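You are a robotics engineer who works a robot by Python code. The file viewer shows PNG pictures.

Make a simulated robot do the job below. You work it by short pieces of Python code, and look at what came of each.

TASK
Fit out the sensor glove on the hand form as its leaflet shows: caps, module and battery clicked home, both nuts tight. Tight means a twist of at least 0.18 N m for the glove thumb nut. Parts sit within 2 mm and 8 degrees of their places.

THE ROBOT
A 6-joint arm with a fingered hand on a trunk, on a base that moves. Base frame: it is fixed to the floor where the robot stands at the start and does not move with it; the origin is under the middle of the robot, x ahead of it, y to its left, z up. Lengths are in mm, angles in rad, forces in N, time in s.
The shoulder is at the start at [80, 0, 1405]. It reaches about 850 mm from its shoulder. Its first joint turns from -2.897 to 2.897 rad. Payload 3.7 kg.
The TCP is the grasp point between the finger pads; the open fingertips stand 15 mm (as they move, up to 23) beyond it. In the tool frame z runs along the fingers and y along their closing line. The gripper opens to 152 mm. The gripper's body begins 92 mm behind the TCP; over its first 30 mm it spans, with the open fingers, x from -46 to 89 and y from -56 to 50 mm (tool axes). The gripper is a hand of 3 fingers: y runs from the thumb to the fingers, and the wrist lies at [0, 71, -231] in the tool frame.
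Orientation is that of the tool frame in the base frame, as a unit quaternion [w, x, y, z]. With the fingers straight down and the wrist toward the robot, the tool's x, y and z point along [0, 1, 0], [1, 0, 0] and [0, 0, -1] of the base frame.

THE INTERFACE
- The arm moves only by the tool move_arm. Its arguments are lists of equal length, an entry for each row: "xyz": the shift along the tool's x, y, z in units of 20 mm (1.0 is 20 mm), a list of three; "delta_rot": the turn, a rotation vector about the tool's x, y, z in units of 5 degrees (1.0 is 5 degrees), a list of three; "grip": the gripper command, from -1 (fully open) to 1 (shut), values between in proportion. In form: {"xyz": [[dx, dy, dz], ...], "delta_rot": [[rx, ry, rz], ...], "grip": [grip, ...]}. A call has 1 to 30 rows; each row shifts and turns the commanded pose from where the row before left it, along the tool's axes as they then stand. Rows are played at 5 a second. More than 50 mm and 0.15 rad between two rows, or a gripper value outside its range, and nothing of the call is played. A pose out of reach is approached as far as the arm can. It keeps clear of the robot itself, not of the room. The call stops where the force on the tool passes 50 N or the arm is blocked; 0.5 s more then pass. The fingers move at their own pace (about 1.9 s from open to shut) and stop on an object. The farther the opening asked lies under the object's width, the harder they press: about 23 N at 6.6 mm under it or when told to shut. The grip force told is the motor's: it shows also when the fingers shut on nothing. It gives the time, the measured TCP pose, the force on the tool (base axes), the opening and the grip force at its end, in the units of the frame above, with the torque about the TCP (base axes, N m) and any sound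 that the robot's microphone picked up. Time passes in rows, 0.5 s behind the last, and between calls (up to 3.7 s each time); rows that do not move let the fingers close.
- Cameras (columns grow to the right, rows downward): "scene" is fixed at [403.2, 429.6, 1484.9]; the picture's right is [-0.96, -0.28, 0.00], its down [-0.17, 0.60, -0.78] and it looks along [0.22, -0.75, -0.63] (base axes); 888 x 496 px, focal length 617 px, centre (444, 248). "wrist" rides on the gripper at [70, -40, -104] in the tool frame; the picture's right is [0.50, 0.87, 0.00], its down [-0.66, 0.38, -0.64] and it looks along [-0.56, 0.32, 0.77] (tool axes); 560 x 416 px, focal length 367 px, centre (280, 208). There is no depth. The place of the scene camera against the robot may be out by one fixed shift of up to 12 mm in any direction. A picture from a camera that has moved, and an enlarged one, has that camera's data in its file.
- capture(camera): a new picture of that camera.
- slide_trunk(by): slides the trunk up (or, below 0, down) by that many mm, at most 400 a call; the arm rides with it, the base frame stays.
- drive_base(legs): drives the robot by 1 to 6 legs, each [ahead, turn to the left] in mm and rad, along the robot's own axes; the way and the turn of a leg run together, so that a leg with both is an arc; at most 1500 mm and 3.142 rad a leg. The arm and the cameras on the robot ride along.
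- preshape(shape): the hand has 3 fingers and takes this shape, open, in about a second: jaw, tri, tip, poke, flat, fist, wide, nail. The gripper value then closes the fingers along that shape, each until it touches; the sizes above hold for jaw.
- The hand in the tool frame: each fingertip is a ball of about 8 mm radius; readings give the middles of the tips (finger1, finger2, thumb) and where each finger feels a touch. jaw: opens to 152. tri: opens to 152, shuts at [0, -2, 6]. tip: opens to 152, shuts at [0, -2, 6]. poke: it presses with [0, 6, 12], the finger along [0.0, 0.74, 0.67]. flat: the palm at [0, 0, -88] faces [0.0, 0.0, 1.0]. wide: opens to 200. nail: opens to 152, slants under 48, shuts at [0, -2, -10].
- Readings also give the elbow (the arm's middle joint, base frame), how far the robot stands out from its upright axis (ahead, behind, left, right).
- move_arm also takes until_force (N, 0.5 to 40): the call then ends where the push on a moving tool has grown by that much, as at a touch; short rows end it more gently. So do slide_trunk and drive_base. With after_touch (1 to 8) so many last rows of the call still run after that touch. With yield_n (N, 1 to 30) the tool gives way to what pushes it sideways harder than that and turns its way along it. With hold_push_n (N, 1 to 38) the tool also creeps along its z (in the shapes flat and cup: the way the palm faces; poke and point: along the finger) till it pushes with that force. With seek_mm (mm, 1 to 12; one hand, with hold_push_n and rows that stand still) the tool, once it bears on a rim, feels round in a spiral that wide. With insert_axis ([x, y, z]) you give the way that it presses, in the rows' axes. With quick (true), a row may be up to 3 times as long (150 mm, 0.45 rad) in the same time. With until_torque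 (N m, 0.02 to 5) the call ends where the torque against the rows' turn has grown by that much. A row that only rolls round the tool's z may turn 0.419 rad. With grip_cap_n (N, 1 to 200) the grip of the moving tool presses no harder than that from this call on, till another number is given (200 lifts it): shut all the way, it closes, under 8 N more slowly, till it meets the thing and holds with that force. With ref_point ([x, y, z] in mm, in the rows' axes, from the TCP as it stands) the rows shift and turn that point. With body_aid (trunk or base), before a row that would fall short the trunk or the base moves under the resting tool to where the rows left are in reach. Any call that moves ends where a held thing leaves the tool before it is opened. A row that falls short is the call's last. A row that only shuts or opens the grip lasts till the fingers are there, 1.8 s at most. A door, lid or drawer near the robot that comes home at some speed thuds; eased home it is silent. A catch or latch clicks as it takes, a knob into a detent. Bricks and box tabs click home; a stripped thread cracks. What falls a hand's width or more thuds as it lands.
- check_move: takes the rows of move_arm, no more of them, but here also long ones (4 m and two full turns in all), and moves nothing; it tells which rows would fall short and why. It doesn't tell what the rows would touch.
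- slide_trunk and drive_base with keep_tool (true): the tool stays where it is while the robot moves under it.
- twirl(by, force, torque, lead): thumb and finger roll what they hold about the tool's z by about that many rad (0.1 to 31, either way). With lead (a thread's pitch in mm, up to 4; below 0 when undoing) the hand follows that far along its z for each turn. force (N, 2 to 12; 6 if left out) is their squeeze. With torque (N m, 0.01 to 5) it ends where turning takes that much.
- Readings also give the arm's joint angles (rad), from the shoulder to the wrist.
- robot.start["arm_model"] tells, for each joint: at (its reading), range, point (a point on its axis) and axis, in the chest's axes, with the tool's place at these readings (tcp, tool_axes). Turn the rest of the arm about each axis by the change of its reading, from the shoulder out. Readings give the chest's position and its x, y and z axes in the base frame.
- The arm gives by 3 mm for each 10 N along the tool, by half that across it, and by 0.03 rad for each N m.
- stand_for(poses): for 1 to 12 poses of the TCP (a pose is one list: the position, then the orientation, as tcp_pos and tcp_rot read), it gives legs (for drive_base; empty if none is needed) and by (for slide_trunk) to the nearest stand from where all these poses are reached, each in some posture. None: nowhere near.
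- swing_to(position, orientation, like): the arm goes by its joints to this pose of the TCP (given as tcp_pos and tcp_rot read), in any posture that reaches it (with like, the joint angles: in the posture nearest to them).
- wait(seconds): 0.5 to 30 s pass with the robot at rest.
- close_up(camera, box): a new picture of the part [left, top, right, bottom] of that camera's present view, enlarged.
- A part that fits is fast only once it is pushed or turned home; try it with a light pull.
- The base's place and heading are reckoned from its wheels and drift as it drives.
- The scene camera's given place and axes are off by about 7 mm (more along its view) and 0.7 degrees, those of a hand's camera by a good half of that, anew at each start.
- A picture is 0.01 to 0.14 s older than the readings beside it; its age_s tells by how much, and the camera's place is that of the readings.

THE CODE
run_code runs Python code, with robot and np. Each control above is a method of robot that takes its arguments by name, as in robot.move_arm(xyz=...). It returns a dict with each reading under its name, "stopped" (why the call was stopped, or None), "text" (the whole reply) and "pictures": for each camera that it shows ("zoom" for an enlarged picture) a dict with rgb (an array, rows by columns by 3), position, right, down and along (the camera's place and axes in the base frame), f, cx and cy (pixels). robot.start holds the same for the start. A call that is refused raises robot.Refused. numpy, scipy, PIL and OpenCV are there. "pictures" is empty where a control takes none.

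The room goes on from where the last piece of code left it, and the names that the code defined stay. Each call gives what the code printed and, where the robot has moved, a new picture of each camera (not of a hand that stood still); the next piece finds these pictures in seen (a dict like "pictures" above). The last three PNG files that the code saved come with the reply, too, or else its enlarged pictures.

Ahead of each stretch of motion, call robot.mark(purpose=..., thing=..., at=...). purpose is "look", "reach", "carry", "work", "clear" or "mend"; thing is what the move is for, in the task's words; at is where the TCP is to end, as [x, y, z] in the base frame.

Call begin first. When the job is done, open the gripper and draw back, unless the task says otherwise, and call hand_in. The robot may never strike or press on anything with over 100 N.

Request:
begin()

```text
The code runs in /workdir/runs/start0.
time: 0.0
tcp_pos: [323.6, -417.7, 922.8]
tcp_rot: [0.0, 0.707, 0.707, 0.0]
force: [-0.1, 0.9, 0.2]
moment: [0.01, -0.02, -0.03]
finger_gap: 151.5
finger_force: 0.0
shape: jaw
fingertips: [[72.9, 42.1, 6.2], [-73.1, 42.4, 6.2], [0.2, -84.3, 5.8]]
joint angles: [0.925, 0.756, 0.0, 0.843, -0.597, -1.991, -1.065]
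elbow: [234.9, -206.5, 1182.2]
trunk travel left (down, up): [-765.0, 75.0]
robot x, y, heading: [-0.2, -0.2, 0.005]
stands out: [455.0, 268.0, 304.0, 503.0]
chest position: [-1.3, -0.2, 1405.2]
chest axes: [[1.0, 0.0, 0.0], [0.0, 1.0, 0.0001], [0.0, -0.0001, 1.0]]
at 0 s; pictures: scene, wrist
```

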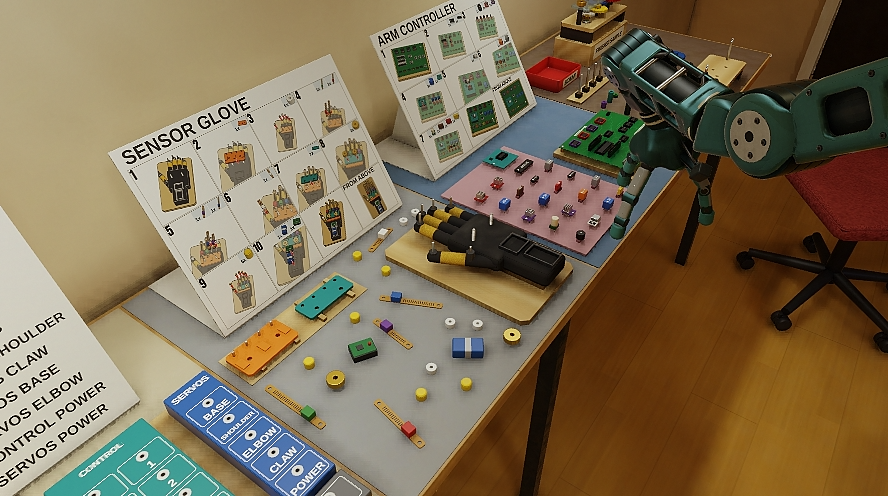

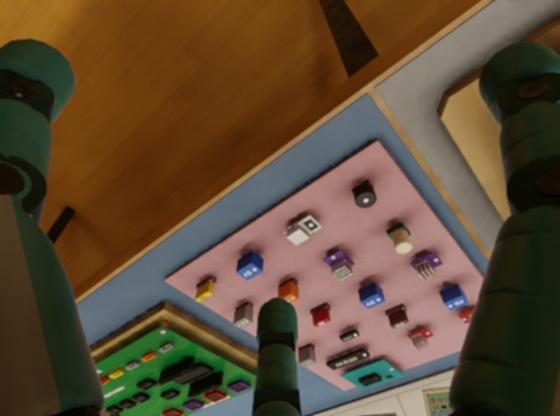

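```python
print(robot.start.keys())
for k,v in robot.start.items():
    if k not in('pictures','text'): print(k,v)
for c,p in robot.start['pictures'].items():
    print(c,{k:v for k,v in p.items() if k!='rgb'})
from PIL import Image
def save(p,name):
    Image.fromarray(np.asarray(p['rgb']).astype(np.uint8)).save(name)
def cu(box,name,cam='scene'):
    r=robot.close_up(camera=cam,box=box)
    p=r['pictures']['zoom']
    save(p,name)
    return p
p=cu([100,45,410,345],'a.png')
print(p['rgb'].shape,{k:v for k,v in p.items() if k!='rgb'})
p=cu([215,190,590,470],'b.png')
```

```text
dict_keys(['stopped', 'text', 'time', 'tcp_pos', 'tcp_rot', 'force', 'moment', 'finger_gap', 'finger_force', 'shape', 'fingertips', 'joint angles', 'elbow', 'trunk travel left (down, up)', 'robot x, y, heading', 'stands out', 'chest position', 'chest axes', 'pictures', 'arm_model'])
stopped None
time 0.0
tcp_pos [323.6, -417.7, 922.8]
tcp_rot [0.0, 0.707, 0.707, 0.0]
force [-0.1, 0.9, 0.2]
moment [0.01, -0.02, -0.03]
finger_gap 151.5
finger_force 0.0
shape jaw
fingertips [[72.9, 42.1, 6.2], [-73.1, 42.4, 6.2], [0.2, -84.3, 5.8]]
joint angles [0.925, 0.756, 0.0, 0.843, -0.597, -1.991, -1.065]
elbow [234.9, -206.5, 1182.2]
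trunk travel left (down, up) [-765.0, 75.0]
robot x, y, heading [-0.2, -0.2, 0.005]
stands out [455.0, 268.0, 304.0, 503.0]
chest position [-1.3, -0.2, 1405.2]
chest axes [[1.0, 0.0, 0.0], [0.0, 1.0, 0.0001], [0.0, -0.0001, 1.0]]
arm_model {'at': [0.92555, 0.75643, 0.0, 0.84282, -0.59743, -1.99125, -1.065], 'range': [[-2.86234, 2.86234], [-1.15192, 2.16421], [0.0, 0.0], [0.03491, 2.56563], [-2.86234, 2.86234], [-2.00713, 0.95993], [-3.00197, 3.00197]], 'point': [[80.0, 0.2, 98.3], [80.0, 0.2, 0.1], [122.2, -55.9, -74.4], [236.2, -207.3, -224.1], [287.1, -275.0, -256.7], [394.1, -417.1, -251.6], [349.1, -417.1, -305.3]], 'axis': [[0.0, -0.0001, -1.0], [-0.7989, -0.6014, 0.0001], [0.0, 0.0, 0.0], [-0.7989, -0.6014, 0.0001], [0.6012, -0.7986, 0.0286], [-0.6702, -0.4843, 0.5624], [-0.6428, -0.0001, -0.7661]], 'slides': [False, False, False, False, False, False, False], 'tcp': [323.4, -417.2, -482.2], 'tool_axes': [[0.0001, 1.0, -0.0002], [1.0, -0.0001, 0.0], [0.0, -0.0002, -1.0]]}
scene {'position': array([ 403.2,  429.6, 1484.9]), 'right': array([-0.9609, -0.277 ,  0.    ]), 'down': array([-0.1732,  0.6009, -0.7803]), 'along': array([ 0.2161, -0.7498, -0.6254]), 'f': 617.3, 'cx': 444.0, 'cy': 248.0, 'age_s': 0.039}
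wrist {'position': array([ 283.8, -348.2, 1026.9]), 'right': array([ 8.661e-01,  4.999e-01, -5.000e-04]), 'down': array([ 0.3832, -0.6631,  0.643 ]), 'along': array([ 0.3211, -0.557 , -0.7658]), 'f': 367.3, 'cx': 280.0, 'cy': 208.0, 'age_s': 0.05}
(496, 888, 3) {'position': array([ 403.2,  429.6, 1484.9]), 'right': array([-0.9609, -0.277 ,  0.    ]), 'down': array([-0.1732,  0.6009, -0.7803]), 'along': array([ 0.2161, -0.7498, -0.6254]), 'f': 1020.6, 'cx': 734.1, 'cy': 335.6, 'age_s': 0.039}
at 0 s; pictures: a.png, b.png
```

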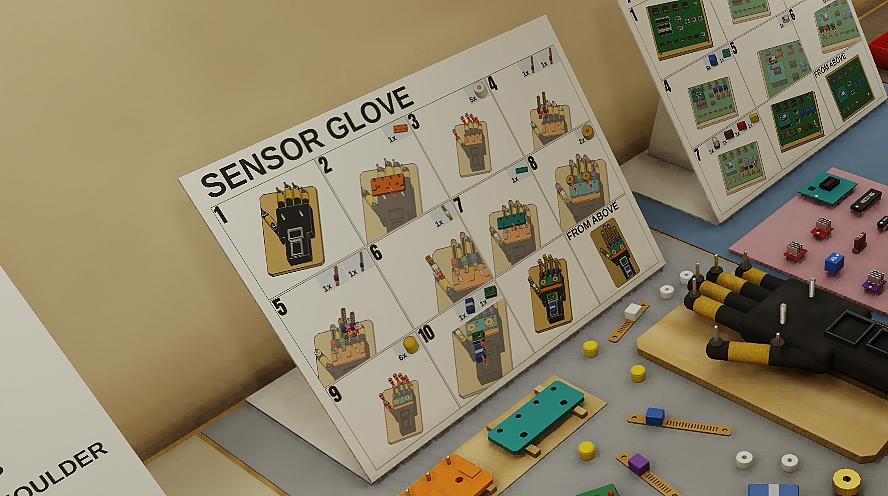

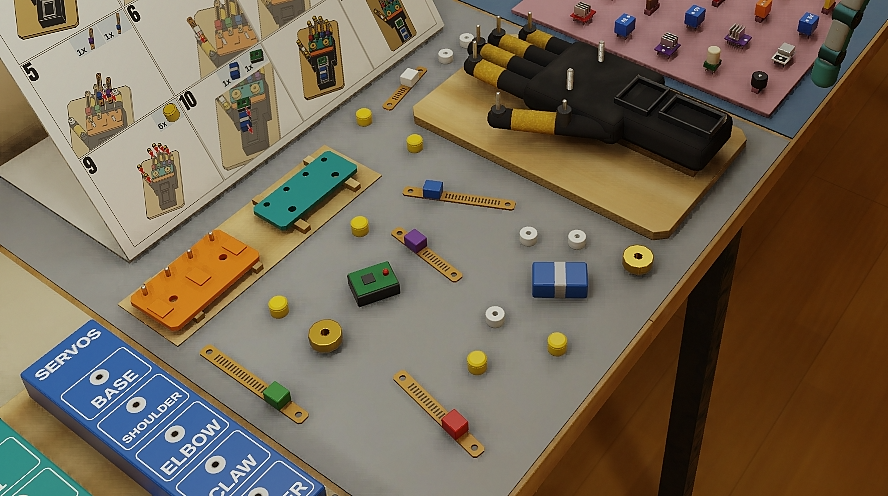

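```python
import cv2
SC=robot.start['pictures']['scene']
def proj(p,X):
    X=np.asarray(X,float)-p['position']
    z=X@p['along']
    return np.stack([p['cx']+p['f']*(X@p['right'])/z, p['cy']+p['f']*(X@p['down'])/z],-1)
def ray(p,u,v):
    d=p['along']+(u-p['cx'])/p['f']*p['right']+(v-p['cy'])/p['f']*p['down']
    return d/np.linalg.norm(d)
def onz(p,u,v,z):
    d=ray(p,u,v); t=(z-p['position'][2])/d[2]
    return p['position']+t*d
# mosaic at 6x
def mosaic(x0,y0,nx,ny,cam='scene'):
    W,H=148,496/6
    tiles=[]
    out=np.zeros((int(ny*492),int(nx*888),3),np.uint8)
    for j in range(ny):
        for i in range(nx):
            l=x0+i*148; t=y0+j*82
            p=robot.close_up(camera=cam,box=[l,t,l+148,t+82])['pictures']['zoom']
            s=p['f']/SC['f']
            # map zoom pixel -> mosaic
            ox=(SC['cx']-x0)*6-p['cx']*6/s; oy=(SC['cy']-y0)*6-p['cy']*6/s
            M=np.array([[6/s,0,ox],[0,6/s,oy]])
            w=cv2.warpAffine(np.asarray(p['rgb']),M,(out.shape[1],out.shape[0]))
            out[j*492:(j+1)*492,i*888:(i+1)*888]=w[j*492:(j+1)*492,i*888:(i+1)*888]
    pp=dict(SC); pp['rgb']=out; pp['f']=SC['f']*6; pp['cx']=(SC['cx']-x0)*6; pp['cy']=(SC['cy']-y0)*6
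    return pp
ML=mosaic(110,50,2,4)
save(ML,'leaf.png')
print(ML['rgb'].shape)
```

```text
(1968, 1776, 3)
at 0 s; pictures: leaf.png
```

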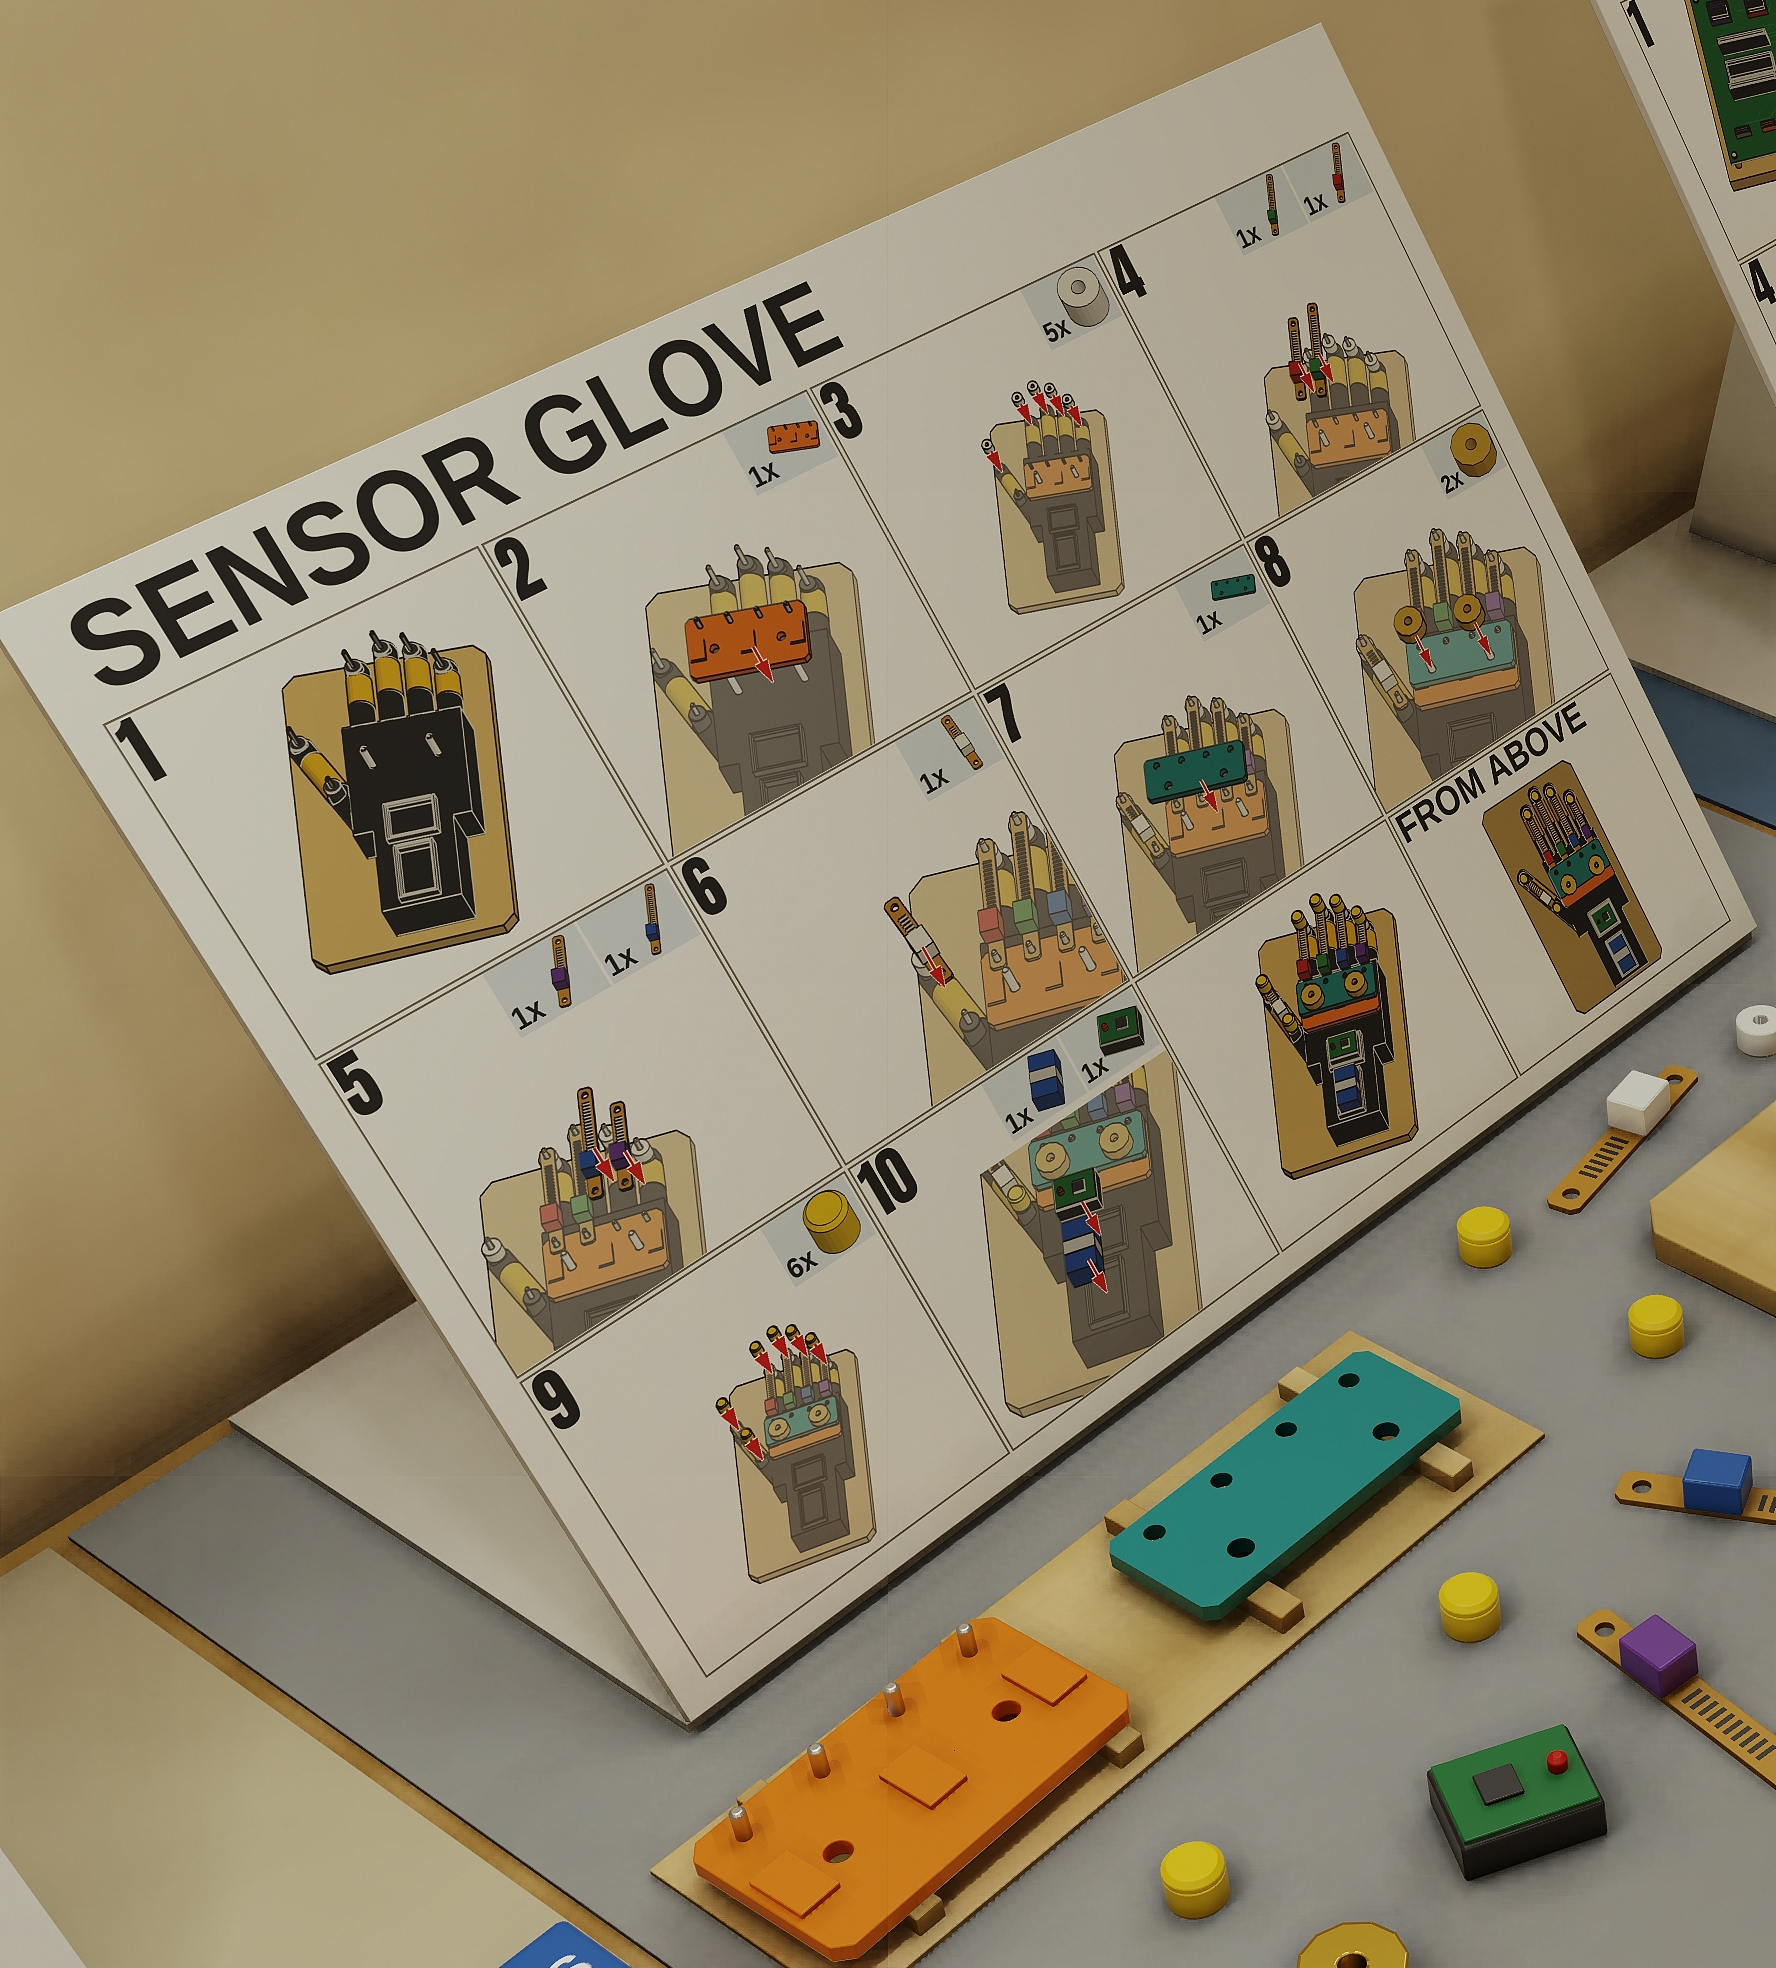

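```python
src=np.float32([[103,724],[1348,133],[1730,920],[707,1676]])
W,H=2400,1500
Hm=cv2.getPerspectiveTransform(src,np.float32([[0,0],[W,0],[W,H],[0,H]]))
rect=cv2.warpPerspective(ML['rgb'],Hm,(W,H),flags=cv2.INTER_CUBIC)
rect=np.clip((rect/255.)**0.75*280,0,255).astype(np.uint8)
Image.fromarray(cv2.resize(rect[1000:1500,600:2400],None,fx=1.1,fy=1.6,interpolation=cv2.INTER_CUBIC)).save('r1.png')
MP=mosaic(250,280,2,3)
save(MP,'parts.png')
MH=mosaic(345,185,2,2)
save(MH,'hand.png')
```

```text
Traceback (most recent call last):
  File "code3", line 7, in <module>
    MP=mosaic(250,280,2,3)
  File "code2", line 21, in mosaic
    p=robot.close_up(camera=cam,box=[l,t,l+148,t+82])['pictures']['zoom']
      ~~~~~~~~~~~~~~^^^^^^^^^^^^^^^^^^^^^^^^^^^^^^^^^
Refused: 526 is not a number from 0 to 496
at 0 s; pictures: r1.png
```

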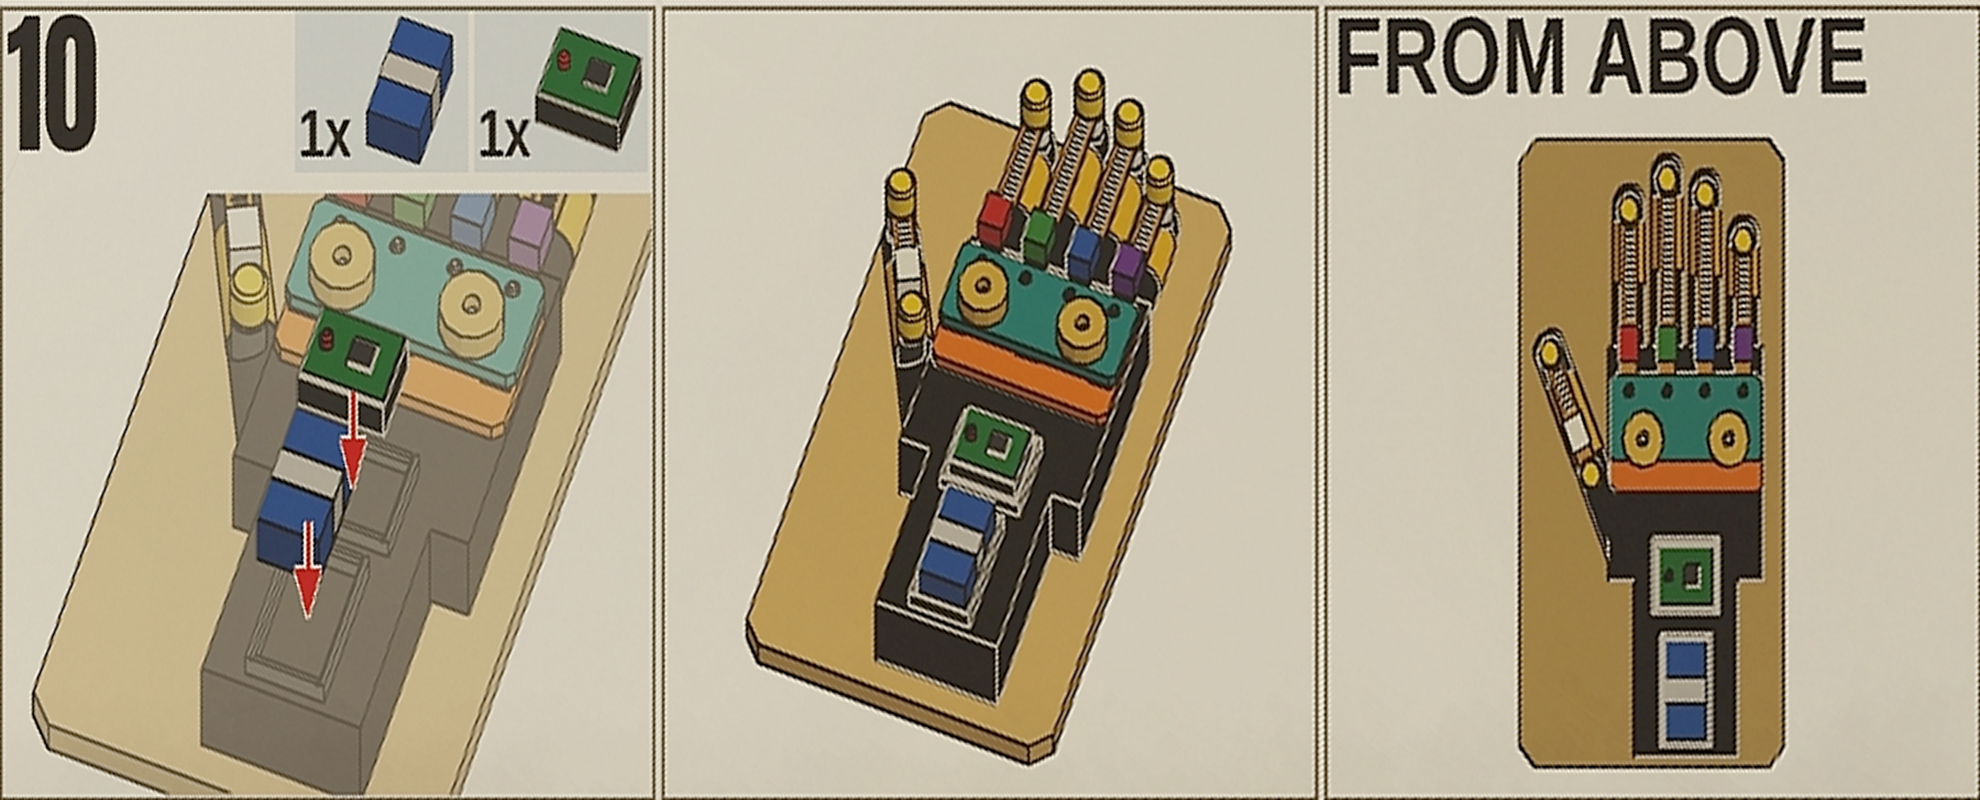

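```python
MP=mosaic(240,285,2,2)
save(MP,'parts.png')
MH=mosaic(345,185,2,2)
save(MH,'hand.png')
```

```text
at 0 s; pictures: parts.png, hand.png
```

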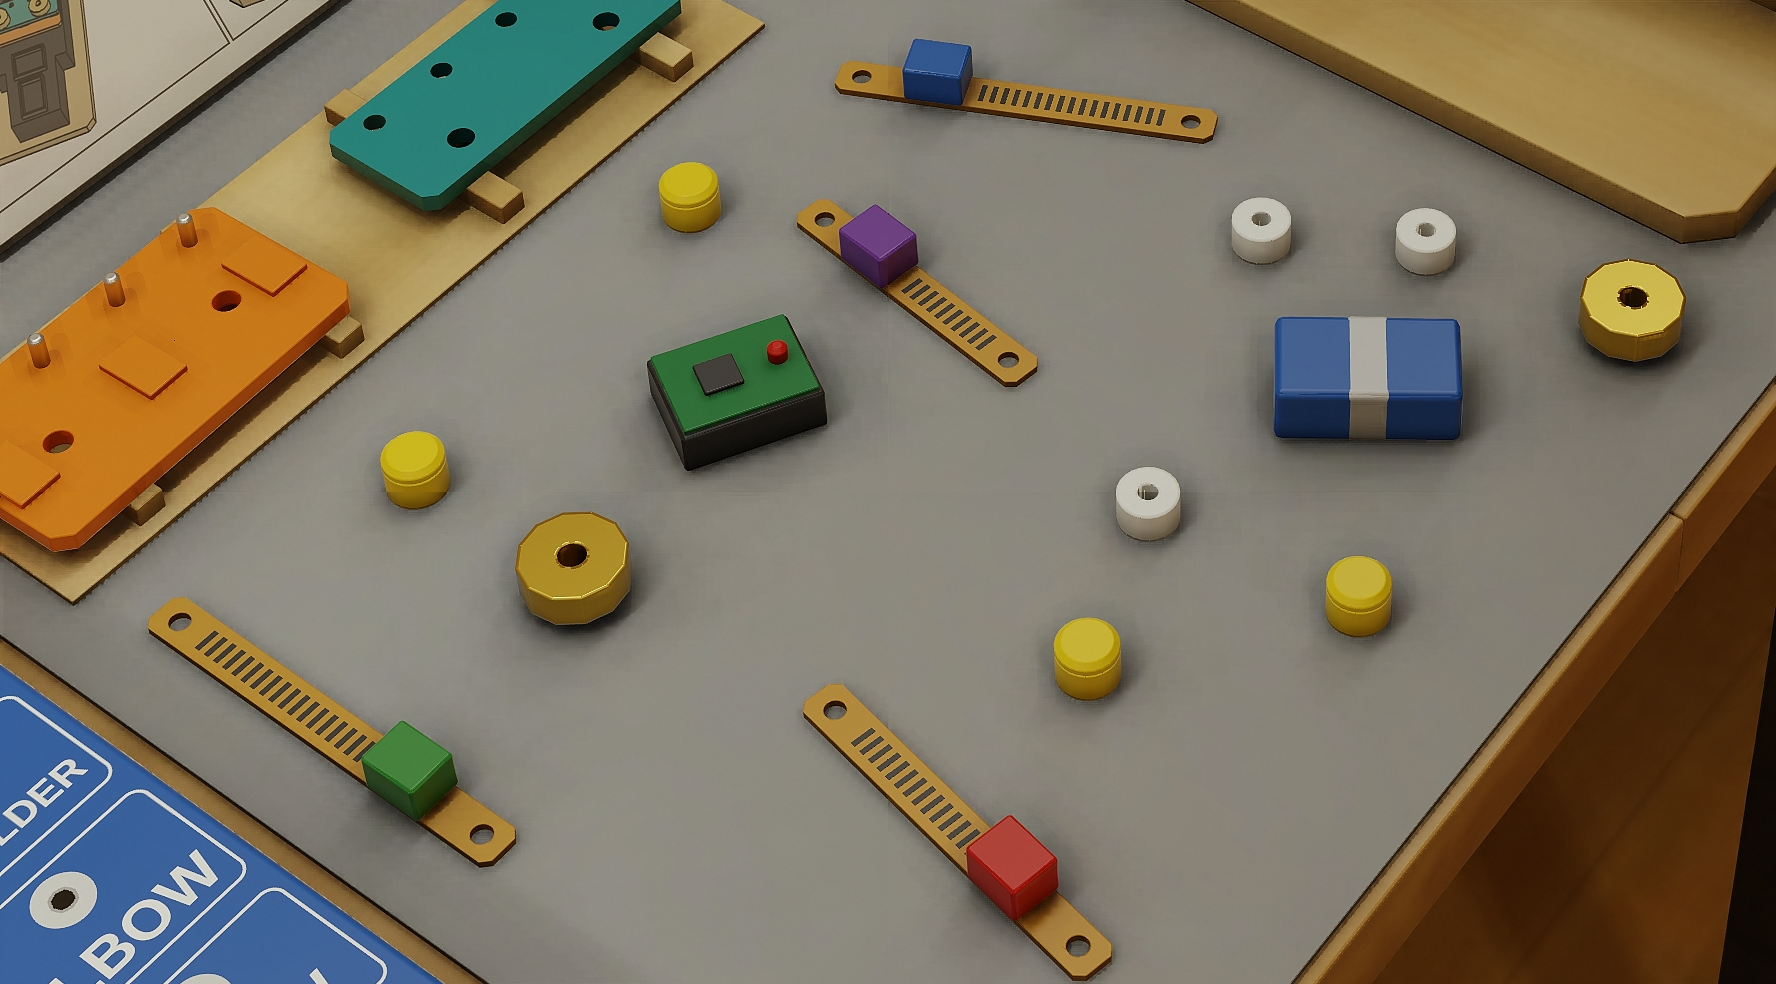

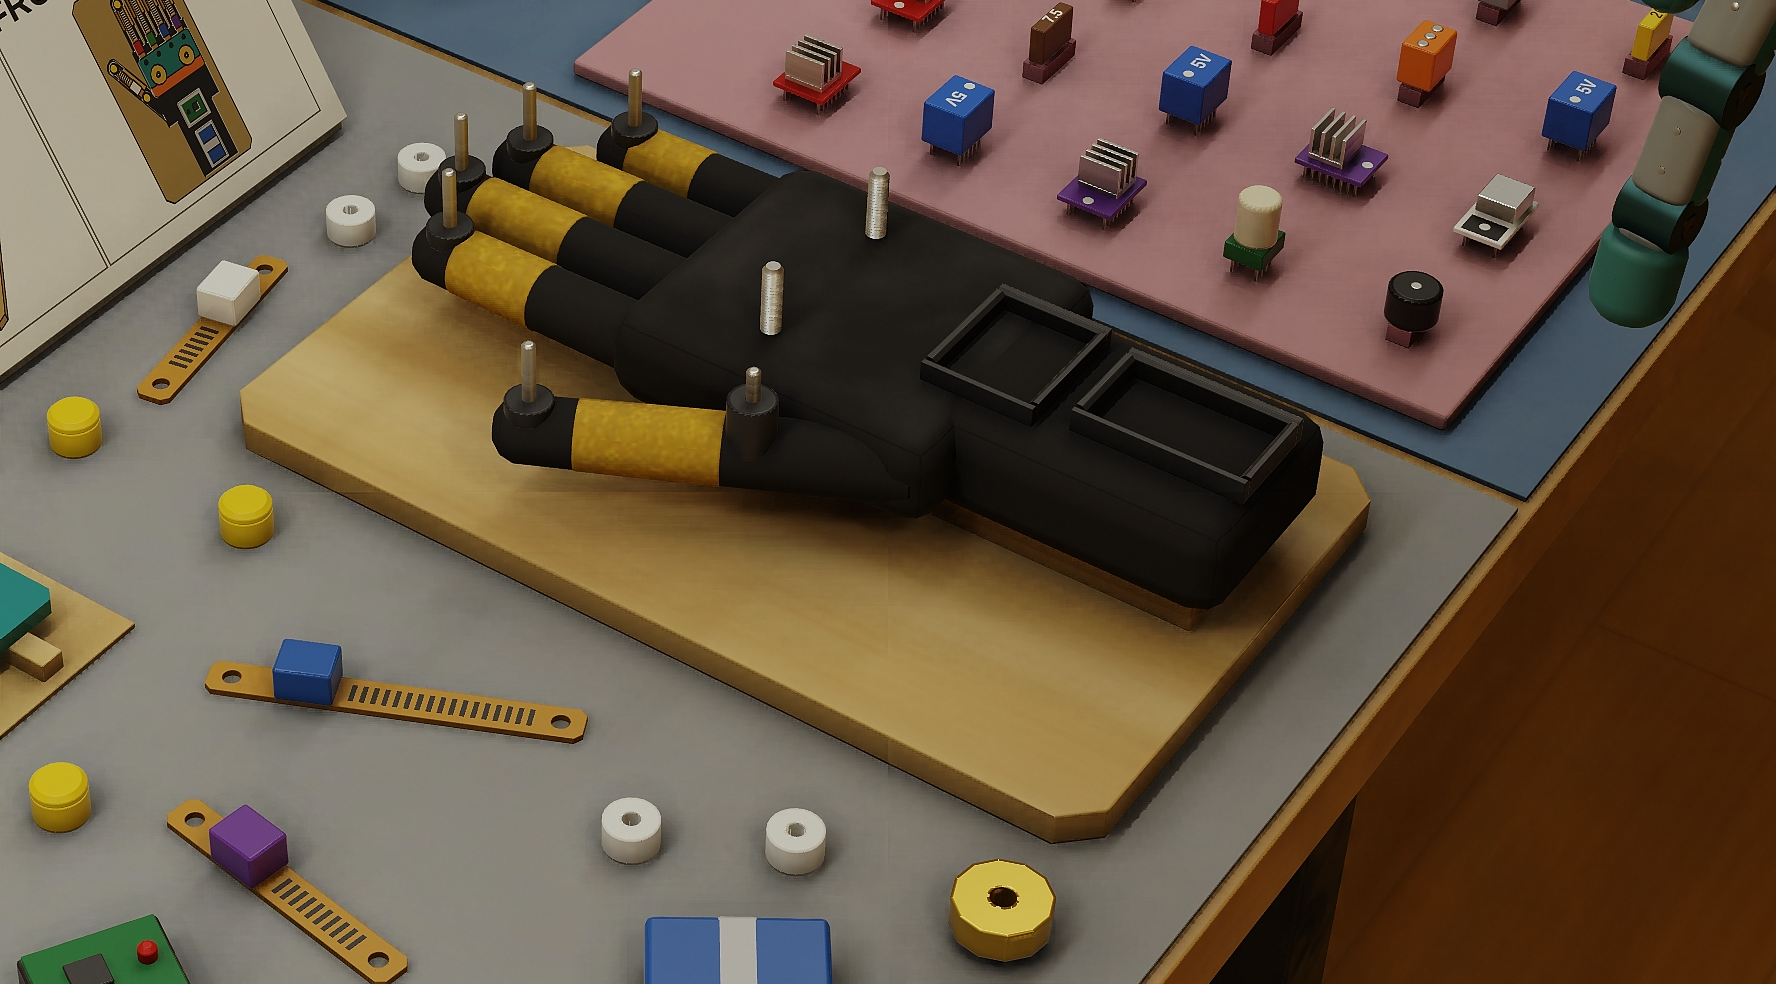

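```python
Image.fromarray(cv2.resize(rect[0:1000,0:2400],None,fx=0.82,fy=1.15,interpolation=cv2.INTER_CUBIC)).save('r1.png')
def wmosaic(cam='wrist',k=3):
    base=robot.capture(camera=cam)['pictures'][cam]
    Hh,Ww=base['rgb'].shape[:2]
    out=np.zeros((Hh*k,Ww*k,3),np.uint8)
    for j in range(k):
        for i in range(k):
            l=Ww*i/k; t=Hh*j/k; r=Ww*(i+1)/k; b=Hh*(j+1)/k
            p=robot.close_up(camera=cam,box=[l,t,r,b])['pictures']['zoom']
            s=p['f']/base['f']; a=k/s
            # continuous pixel coords (corner origin) -> cv coords
            ox=base['cx']*k-p['cx']*a+0.5*a-0.5; oy=base['cy']*k-p['cy']*a+0.5*a-0.5
            w=cv2.warpAffine(np.asarray(p['rgb']),np.array([[a,0,ox],[0,a,oy]]),(Ww*k,Hh*k),flags=cv2.INTER_CUBIC,borderMode=cv2.BORDER_REPLICATE)
            out[j*Hh:(j+1)*Hh,i*Ww:(i+1)*Ww]=w[j*Hh:(j+1)*Hh,i*Ww:(i+1)*Ww]
    pp=dict(base); pp['rgb']=out; pp['f']=base['f']*k; pp['cx']=base['cx']*k; pp['cy']=base['cy']*k
    return pp
W0=wmosaic()
save(W0,'w.png')
print({k:v for k,v in W0.items() if k!='rgb'})
```

```text
{'position': array([ 283.8, -348.2, 1026.9]), 'right': array([ 8.661e-01,  4.999e-01, -5.000e-04]), 'down': array([ 0.3832, -0.6631,  0.643 ]), 'along': array([ 0.3211, -0.557 , -0.7658]), 'f': 1101.9, 'cx': 840.0, 'cy': 624.0, 'age_s': 0.05}
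at 0 s; pictures: r1.png, w.png
```

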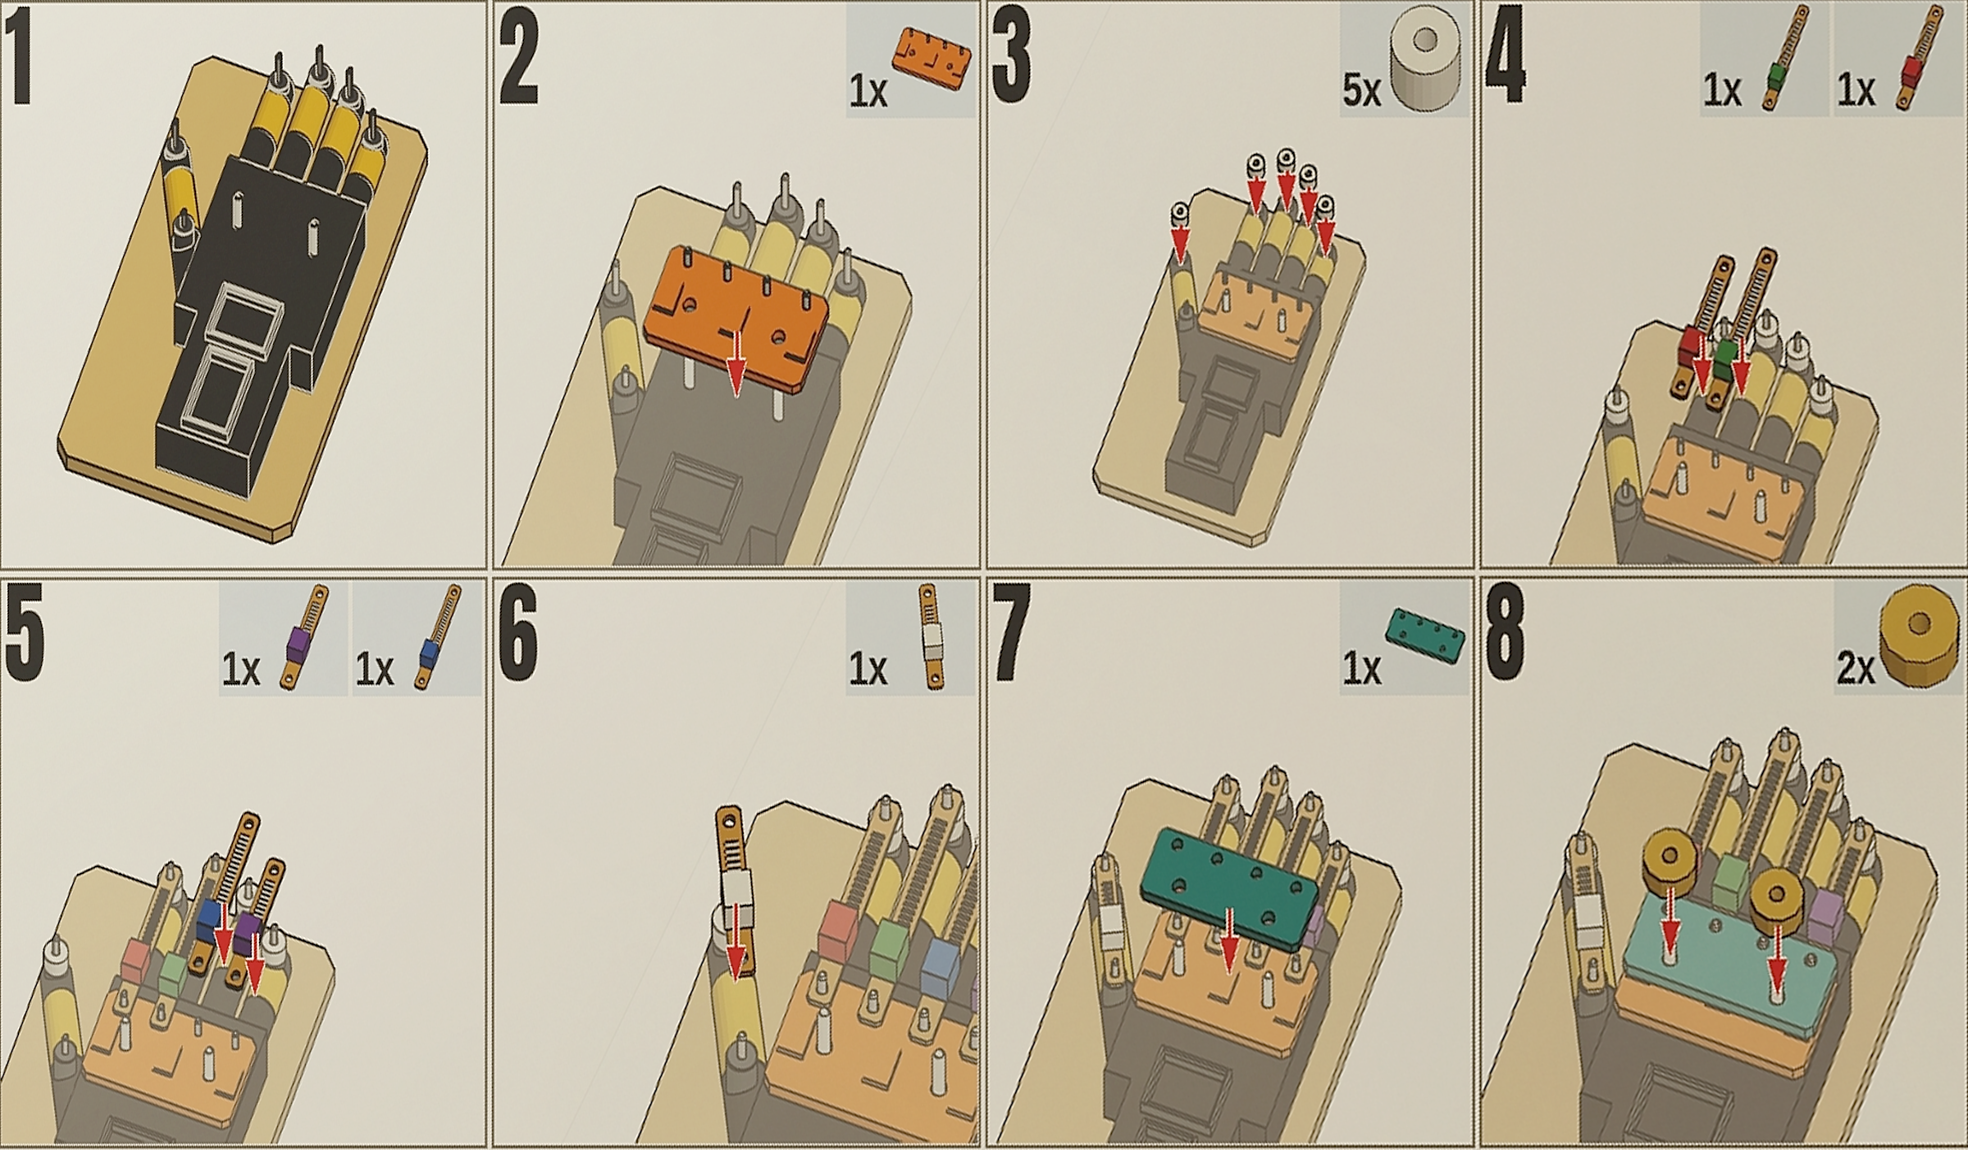

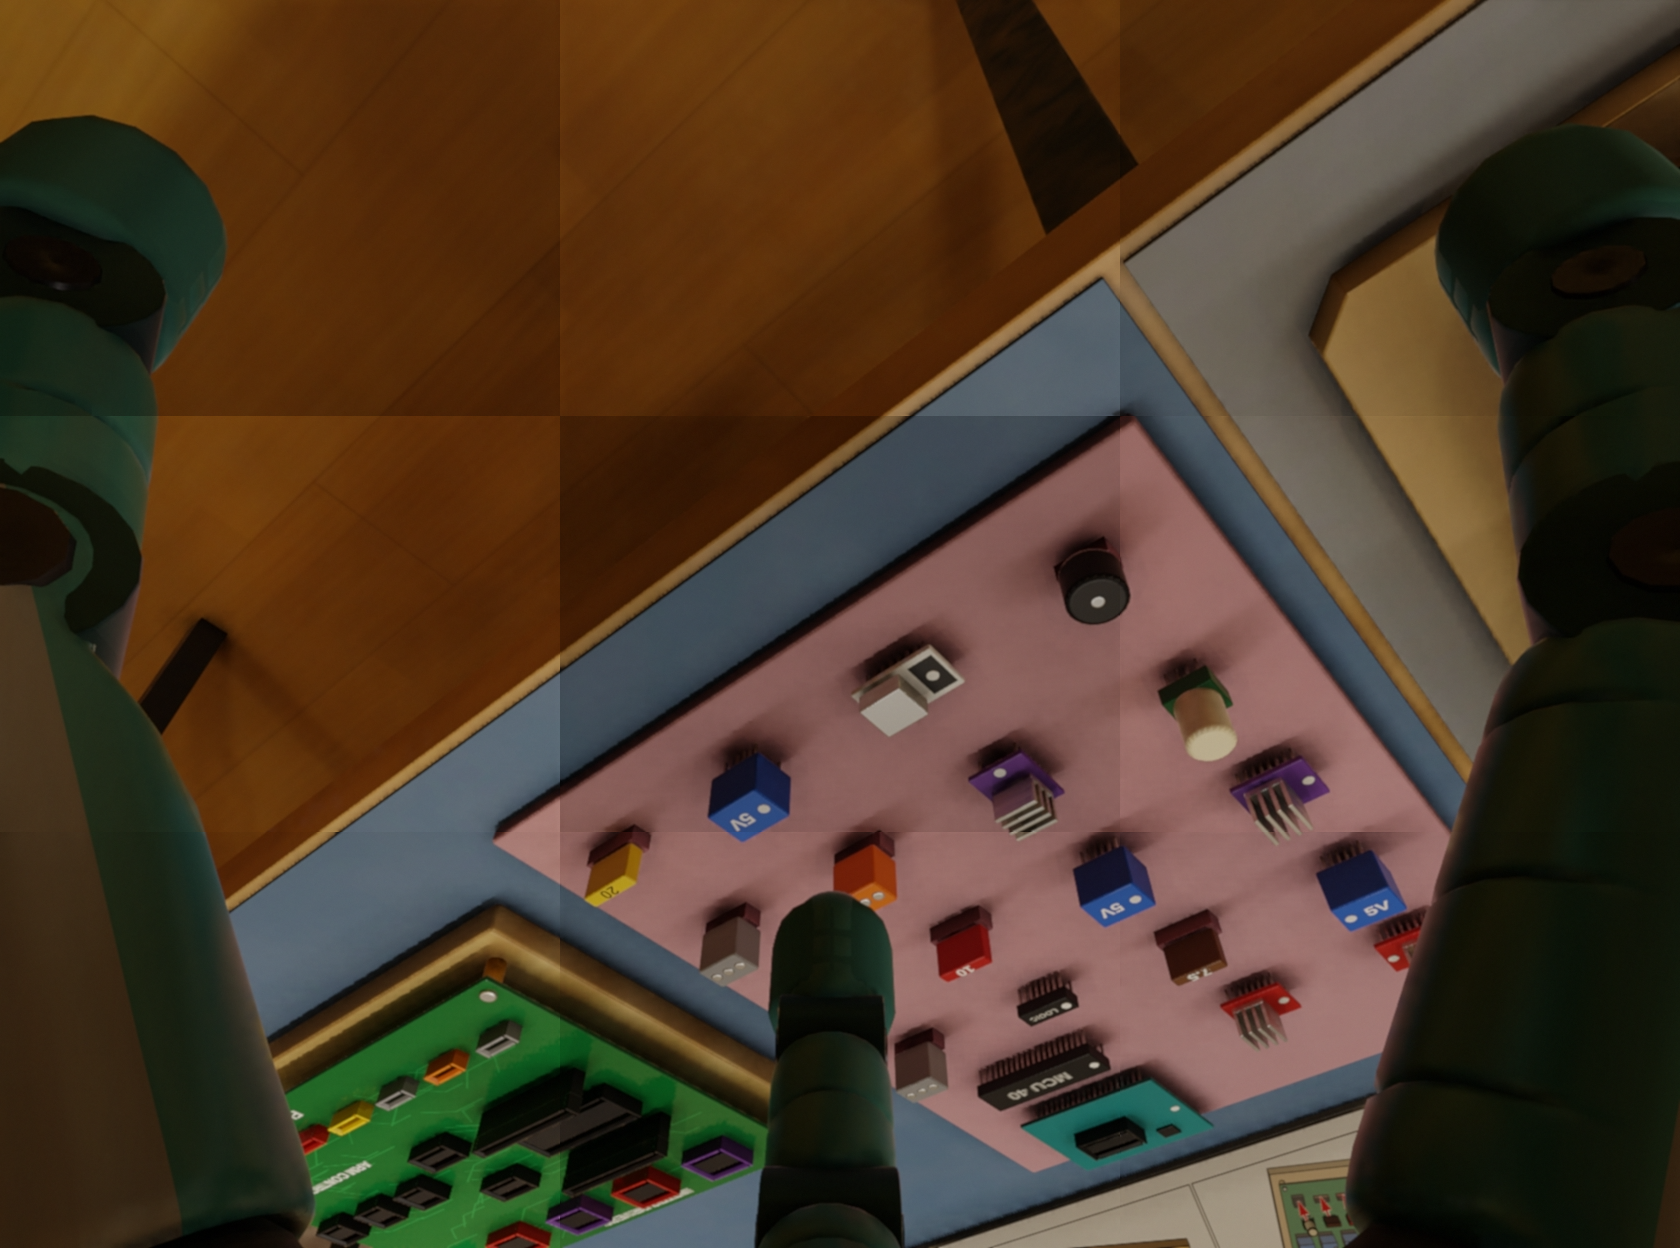

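```python
def tri(obs):
    A=np.zeros((3,3));b=np.zeros(3)
    for p,(u,v) in obs:
        d=ray(p,u,v); M=np.eye(3)-np.outer(d,d); A+=M; b+=M@p['position']
    X=np.linalg.solve(A,b)
    e=[np.linalg.norm(np.cross(X-p['position'],ray(p,*uv))) for p,uv in obs]
    return X,e
pairs0={'buz':((1416,285),(1098,602)),'wm':((1485,227),(933,676)),'b1':((1576,99),(764,809)),'p1':((1367,165),(1000,773)),'p2':((1088,201),(1308,780)),'b2':((1188,74),(1135,899)),'b3':((970,86),(1351,918)),'gm':((1516,510),(1124,263)),'bm':((1526,498),(1104,279))}
np.set_printoptions(precision=2,suppress=True,linewidth=160)
for k,(a,b) in pairs0.items():
    X,e=tri([(MH,a),(W0,b)]); print(k,X,np.round(e,2))
```

```text
buz [ 410.4  -452.83  837.18] [0.81 0.81]
wm [ 393.87 -493.74  832.17] [0.97 0.97]
b1 [ 373.56 -540.92  849.29] [2.27 2.27]
p1 [ 430.95 -517.59  829.55] [2.23 2.23]
p2 [ 509.94 -482.33  824.36] [2.53 2.53]
b2 [ 489.58 -535.82  838.5 ] [3.43 3.43]
b3 [ 553.6  -513.66  836.17] [3.65 3.65]
gm [ 374.4  -393.88  811.57] [1.73 1.73]
bm [ 372.31 -398.07  813.1 ] [1.81 1.81]
at 0 s; pictures: none, as the robot has not moved
```

```python
ZT=810
def show(name,p,uv,h):
    X=onz(p,uv[0],uv[1],ZT+h); print(name,X); return X
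def dist(a,b): return np.linalg.norm(a-b)
o=[show('opin',ML,uv,22) for uv in [(738,1810),(817,1747),(892,1686),(965,1627)]]
oh=[show('ohole',ML,uv,12) for uv in [(838,1851),(1006,1711)]]
print(dist(*oh),dist(o[0],o[3]))
oc=[show('ocorner',ML,uv,12) for uv in [(694,1858),(697,1838),(968,1620),(995,1618),(1127,1692),(1129,1712),(858,1945),(830,1947)]]
th=[show('thole',ML,uv,12) for uv in [(1240,1547),(1386,1431)]]
print(dist(*th))
tc=[show('tc',ML,uv,12) for uv in [(1111,1555),(1114,1538),(1348,1353),(1370,1351),(1459,1399),(1460,1414),(1225,1605),(1200,1607)]]
st=[show('stud',MH,uv,60) for uv in [(772,266),(879,172)]]
print(dist(*st))
for uv in [(449,172),(461,117),(530,86),(635,72),(528,344),(754,371)]: show('pin',MH,uv,58)
for uv in [(422,156),(350,210),(631,819),(796,830)]: show('spacer',MH,uv,10)
show('spacer',MP,(1148,491),10)
for n,p,a,b in [('blue',MP,(862,76),(1191,121)),('purple',MP,(824,219),(1008,360)),('green',MP,(482,834),(180,622)),('red',MP,(1078,946),(835,710)),('white',MH,(264,269),(161,384))]:
    A=show(n,p,a,1.5);B=show(n,p,b,1.5);print(dist(A,B),np.degrees(np.arctan2(*(B-A)[[1,0]])))
for uv in [(572,554),(1633,297)]: show('nut',MP,uv,12)
for uv in [(689,180),(414,452),(1087,640),(1359,578)]: show('cap',MP,uv,12)
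for uv in [(74,414),(245,502)]: show('cap',MH,uv,12)
show('module',MP,(737,372),14);show('batt',MP,(1368,356),14)
for uv in [(0,610),(1322,23)]: print(ray(ML,*uv))
show('leafl',ML,(693,1725),0);show('leafr',ML,(1756,930),0)
print('mm/px',np.linalg.norm(onz(MP,1148,491,ZT)-onz(MP,1149,491,ZT)))
```

```text
opin [848.1  -48.75 832.  ]
opin [840.63 -71.46 832.  ]
opin [833.49 -94.14 832.  ]
opin [ 826.22 -116.88  832.  ]
ohole [825.68 -51.31 822.  ]
ohole [ 809.24 -102.38  822.  ]
53.655101537905196 71.55994760251691
ocorner [856.89 -40.09 822.  ]
ocorner [859.53 -45.7  822.  ]
ocorner [ 833.17 -127.65  822.  ]
ocorner [ 827.02 -130.15  822.  ]
ocorner [ 783.82 -116.29  822.  ]
ocorner [ 780.33 -110.37  822.  ]
ocorner [806.92 -27.56 822.  ]
ocorner [812.76 -25.27 822.  ]
thole [ 779.1  -170.31  822.  ]
thole [ 760.88 -221.11  822.  ]
53.973317546722114
tc [ 809.41 -158.54  822.  ]
tc [ 811.51 -164.39  822.  ]
tc [ 783.34 -247.17  822.  ]
tc [ 777.95 -249.58  822.  ]
tc [ 747.22 -238.2   822.  ]
tc [ 744.66 -232.75  822.  ]
tc [ 773.75 -150.24  822.  ]
tc [ 779.47 -147.86  822.  ]
stud [ 582.17 -368.68  870.  ]
stud [ 563.57 -420.41  870.  ]
54.9706639919656
pin [ 682.34 -389.09  868.  ]
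pin [ 687.43 -416.34  868.  ]
pin [ 672.72 -437.29  868.  ]
pin [ 644.9  -452.98  868.  ]
pin [ 637.5  -319.16  868.  ]
pin [ 576.15 -324.71  868.  ]
spacer [ 714.72 -458.6   820.  ]
spacer [ 726.92 -425.53  820.  ]
spacer [ 575.26 -200.78  820.  ]
spacer [ 534.73 -208.5   820.  ]
spacer [ 576.77 -109.14  820.  ]
blue [ 692.92 -230.29  811.5 ]
blue [ 604.57 -238.03  811.5 ]
88.69235819635425 -174.99642729298674
purple [ 683.74 -178.2   811.5 ]
purple [ 623.69 -145.86  811.5 ]
68.20728747726791 151.69383846073075
green [688.5   14.24 811.5 ]
green [778.36 -18.76 811.5 ]
95.72981417993387 -20.162752321369524
red [557.25   5.08 811.5 ]
red [627.27 -37.09 811.5 ]
81.74279001355721 -31.05581440176463
white [ 746.15 -400.7   811.5 ]
white [ 755.83 -340.27  811.5 ]
61.19714471899402 80.90166873057782
nut [696.44 -53.69 822.  ]
nut [ 480.54 -198.52  822.  ]
cap [ 716.96 -172.13  822.  ]
cap [744.18 -71.31 822.  ]
cap [576.8  -63.02 822.  ]
cap [523.15 -96.51 822.  ]
cap [ 769.03 -308.79  822.  ]
cap [ 709.3  -286.27  822.  ]
module [ 680.29 -113.72  824.  ]
batt [ 537.4  -160.21  824.  ]
[ 0.66 -0.6  -0.44]
[ 0.42 -0.83 -0.36]
leafl [888.55 -86.38 810.  ]
leafr [ 748.9  -484.11  810.  ]
mm/px 0.23494171323490595
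at 0 s; pictures: none, as the robot has not moved
```

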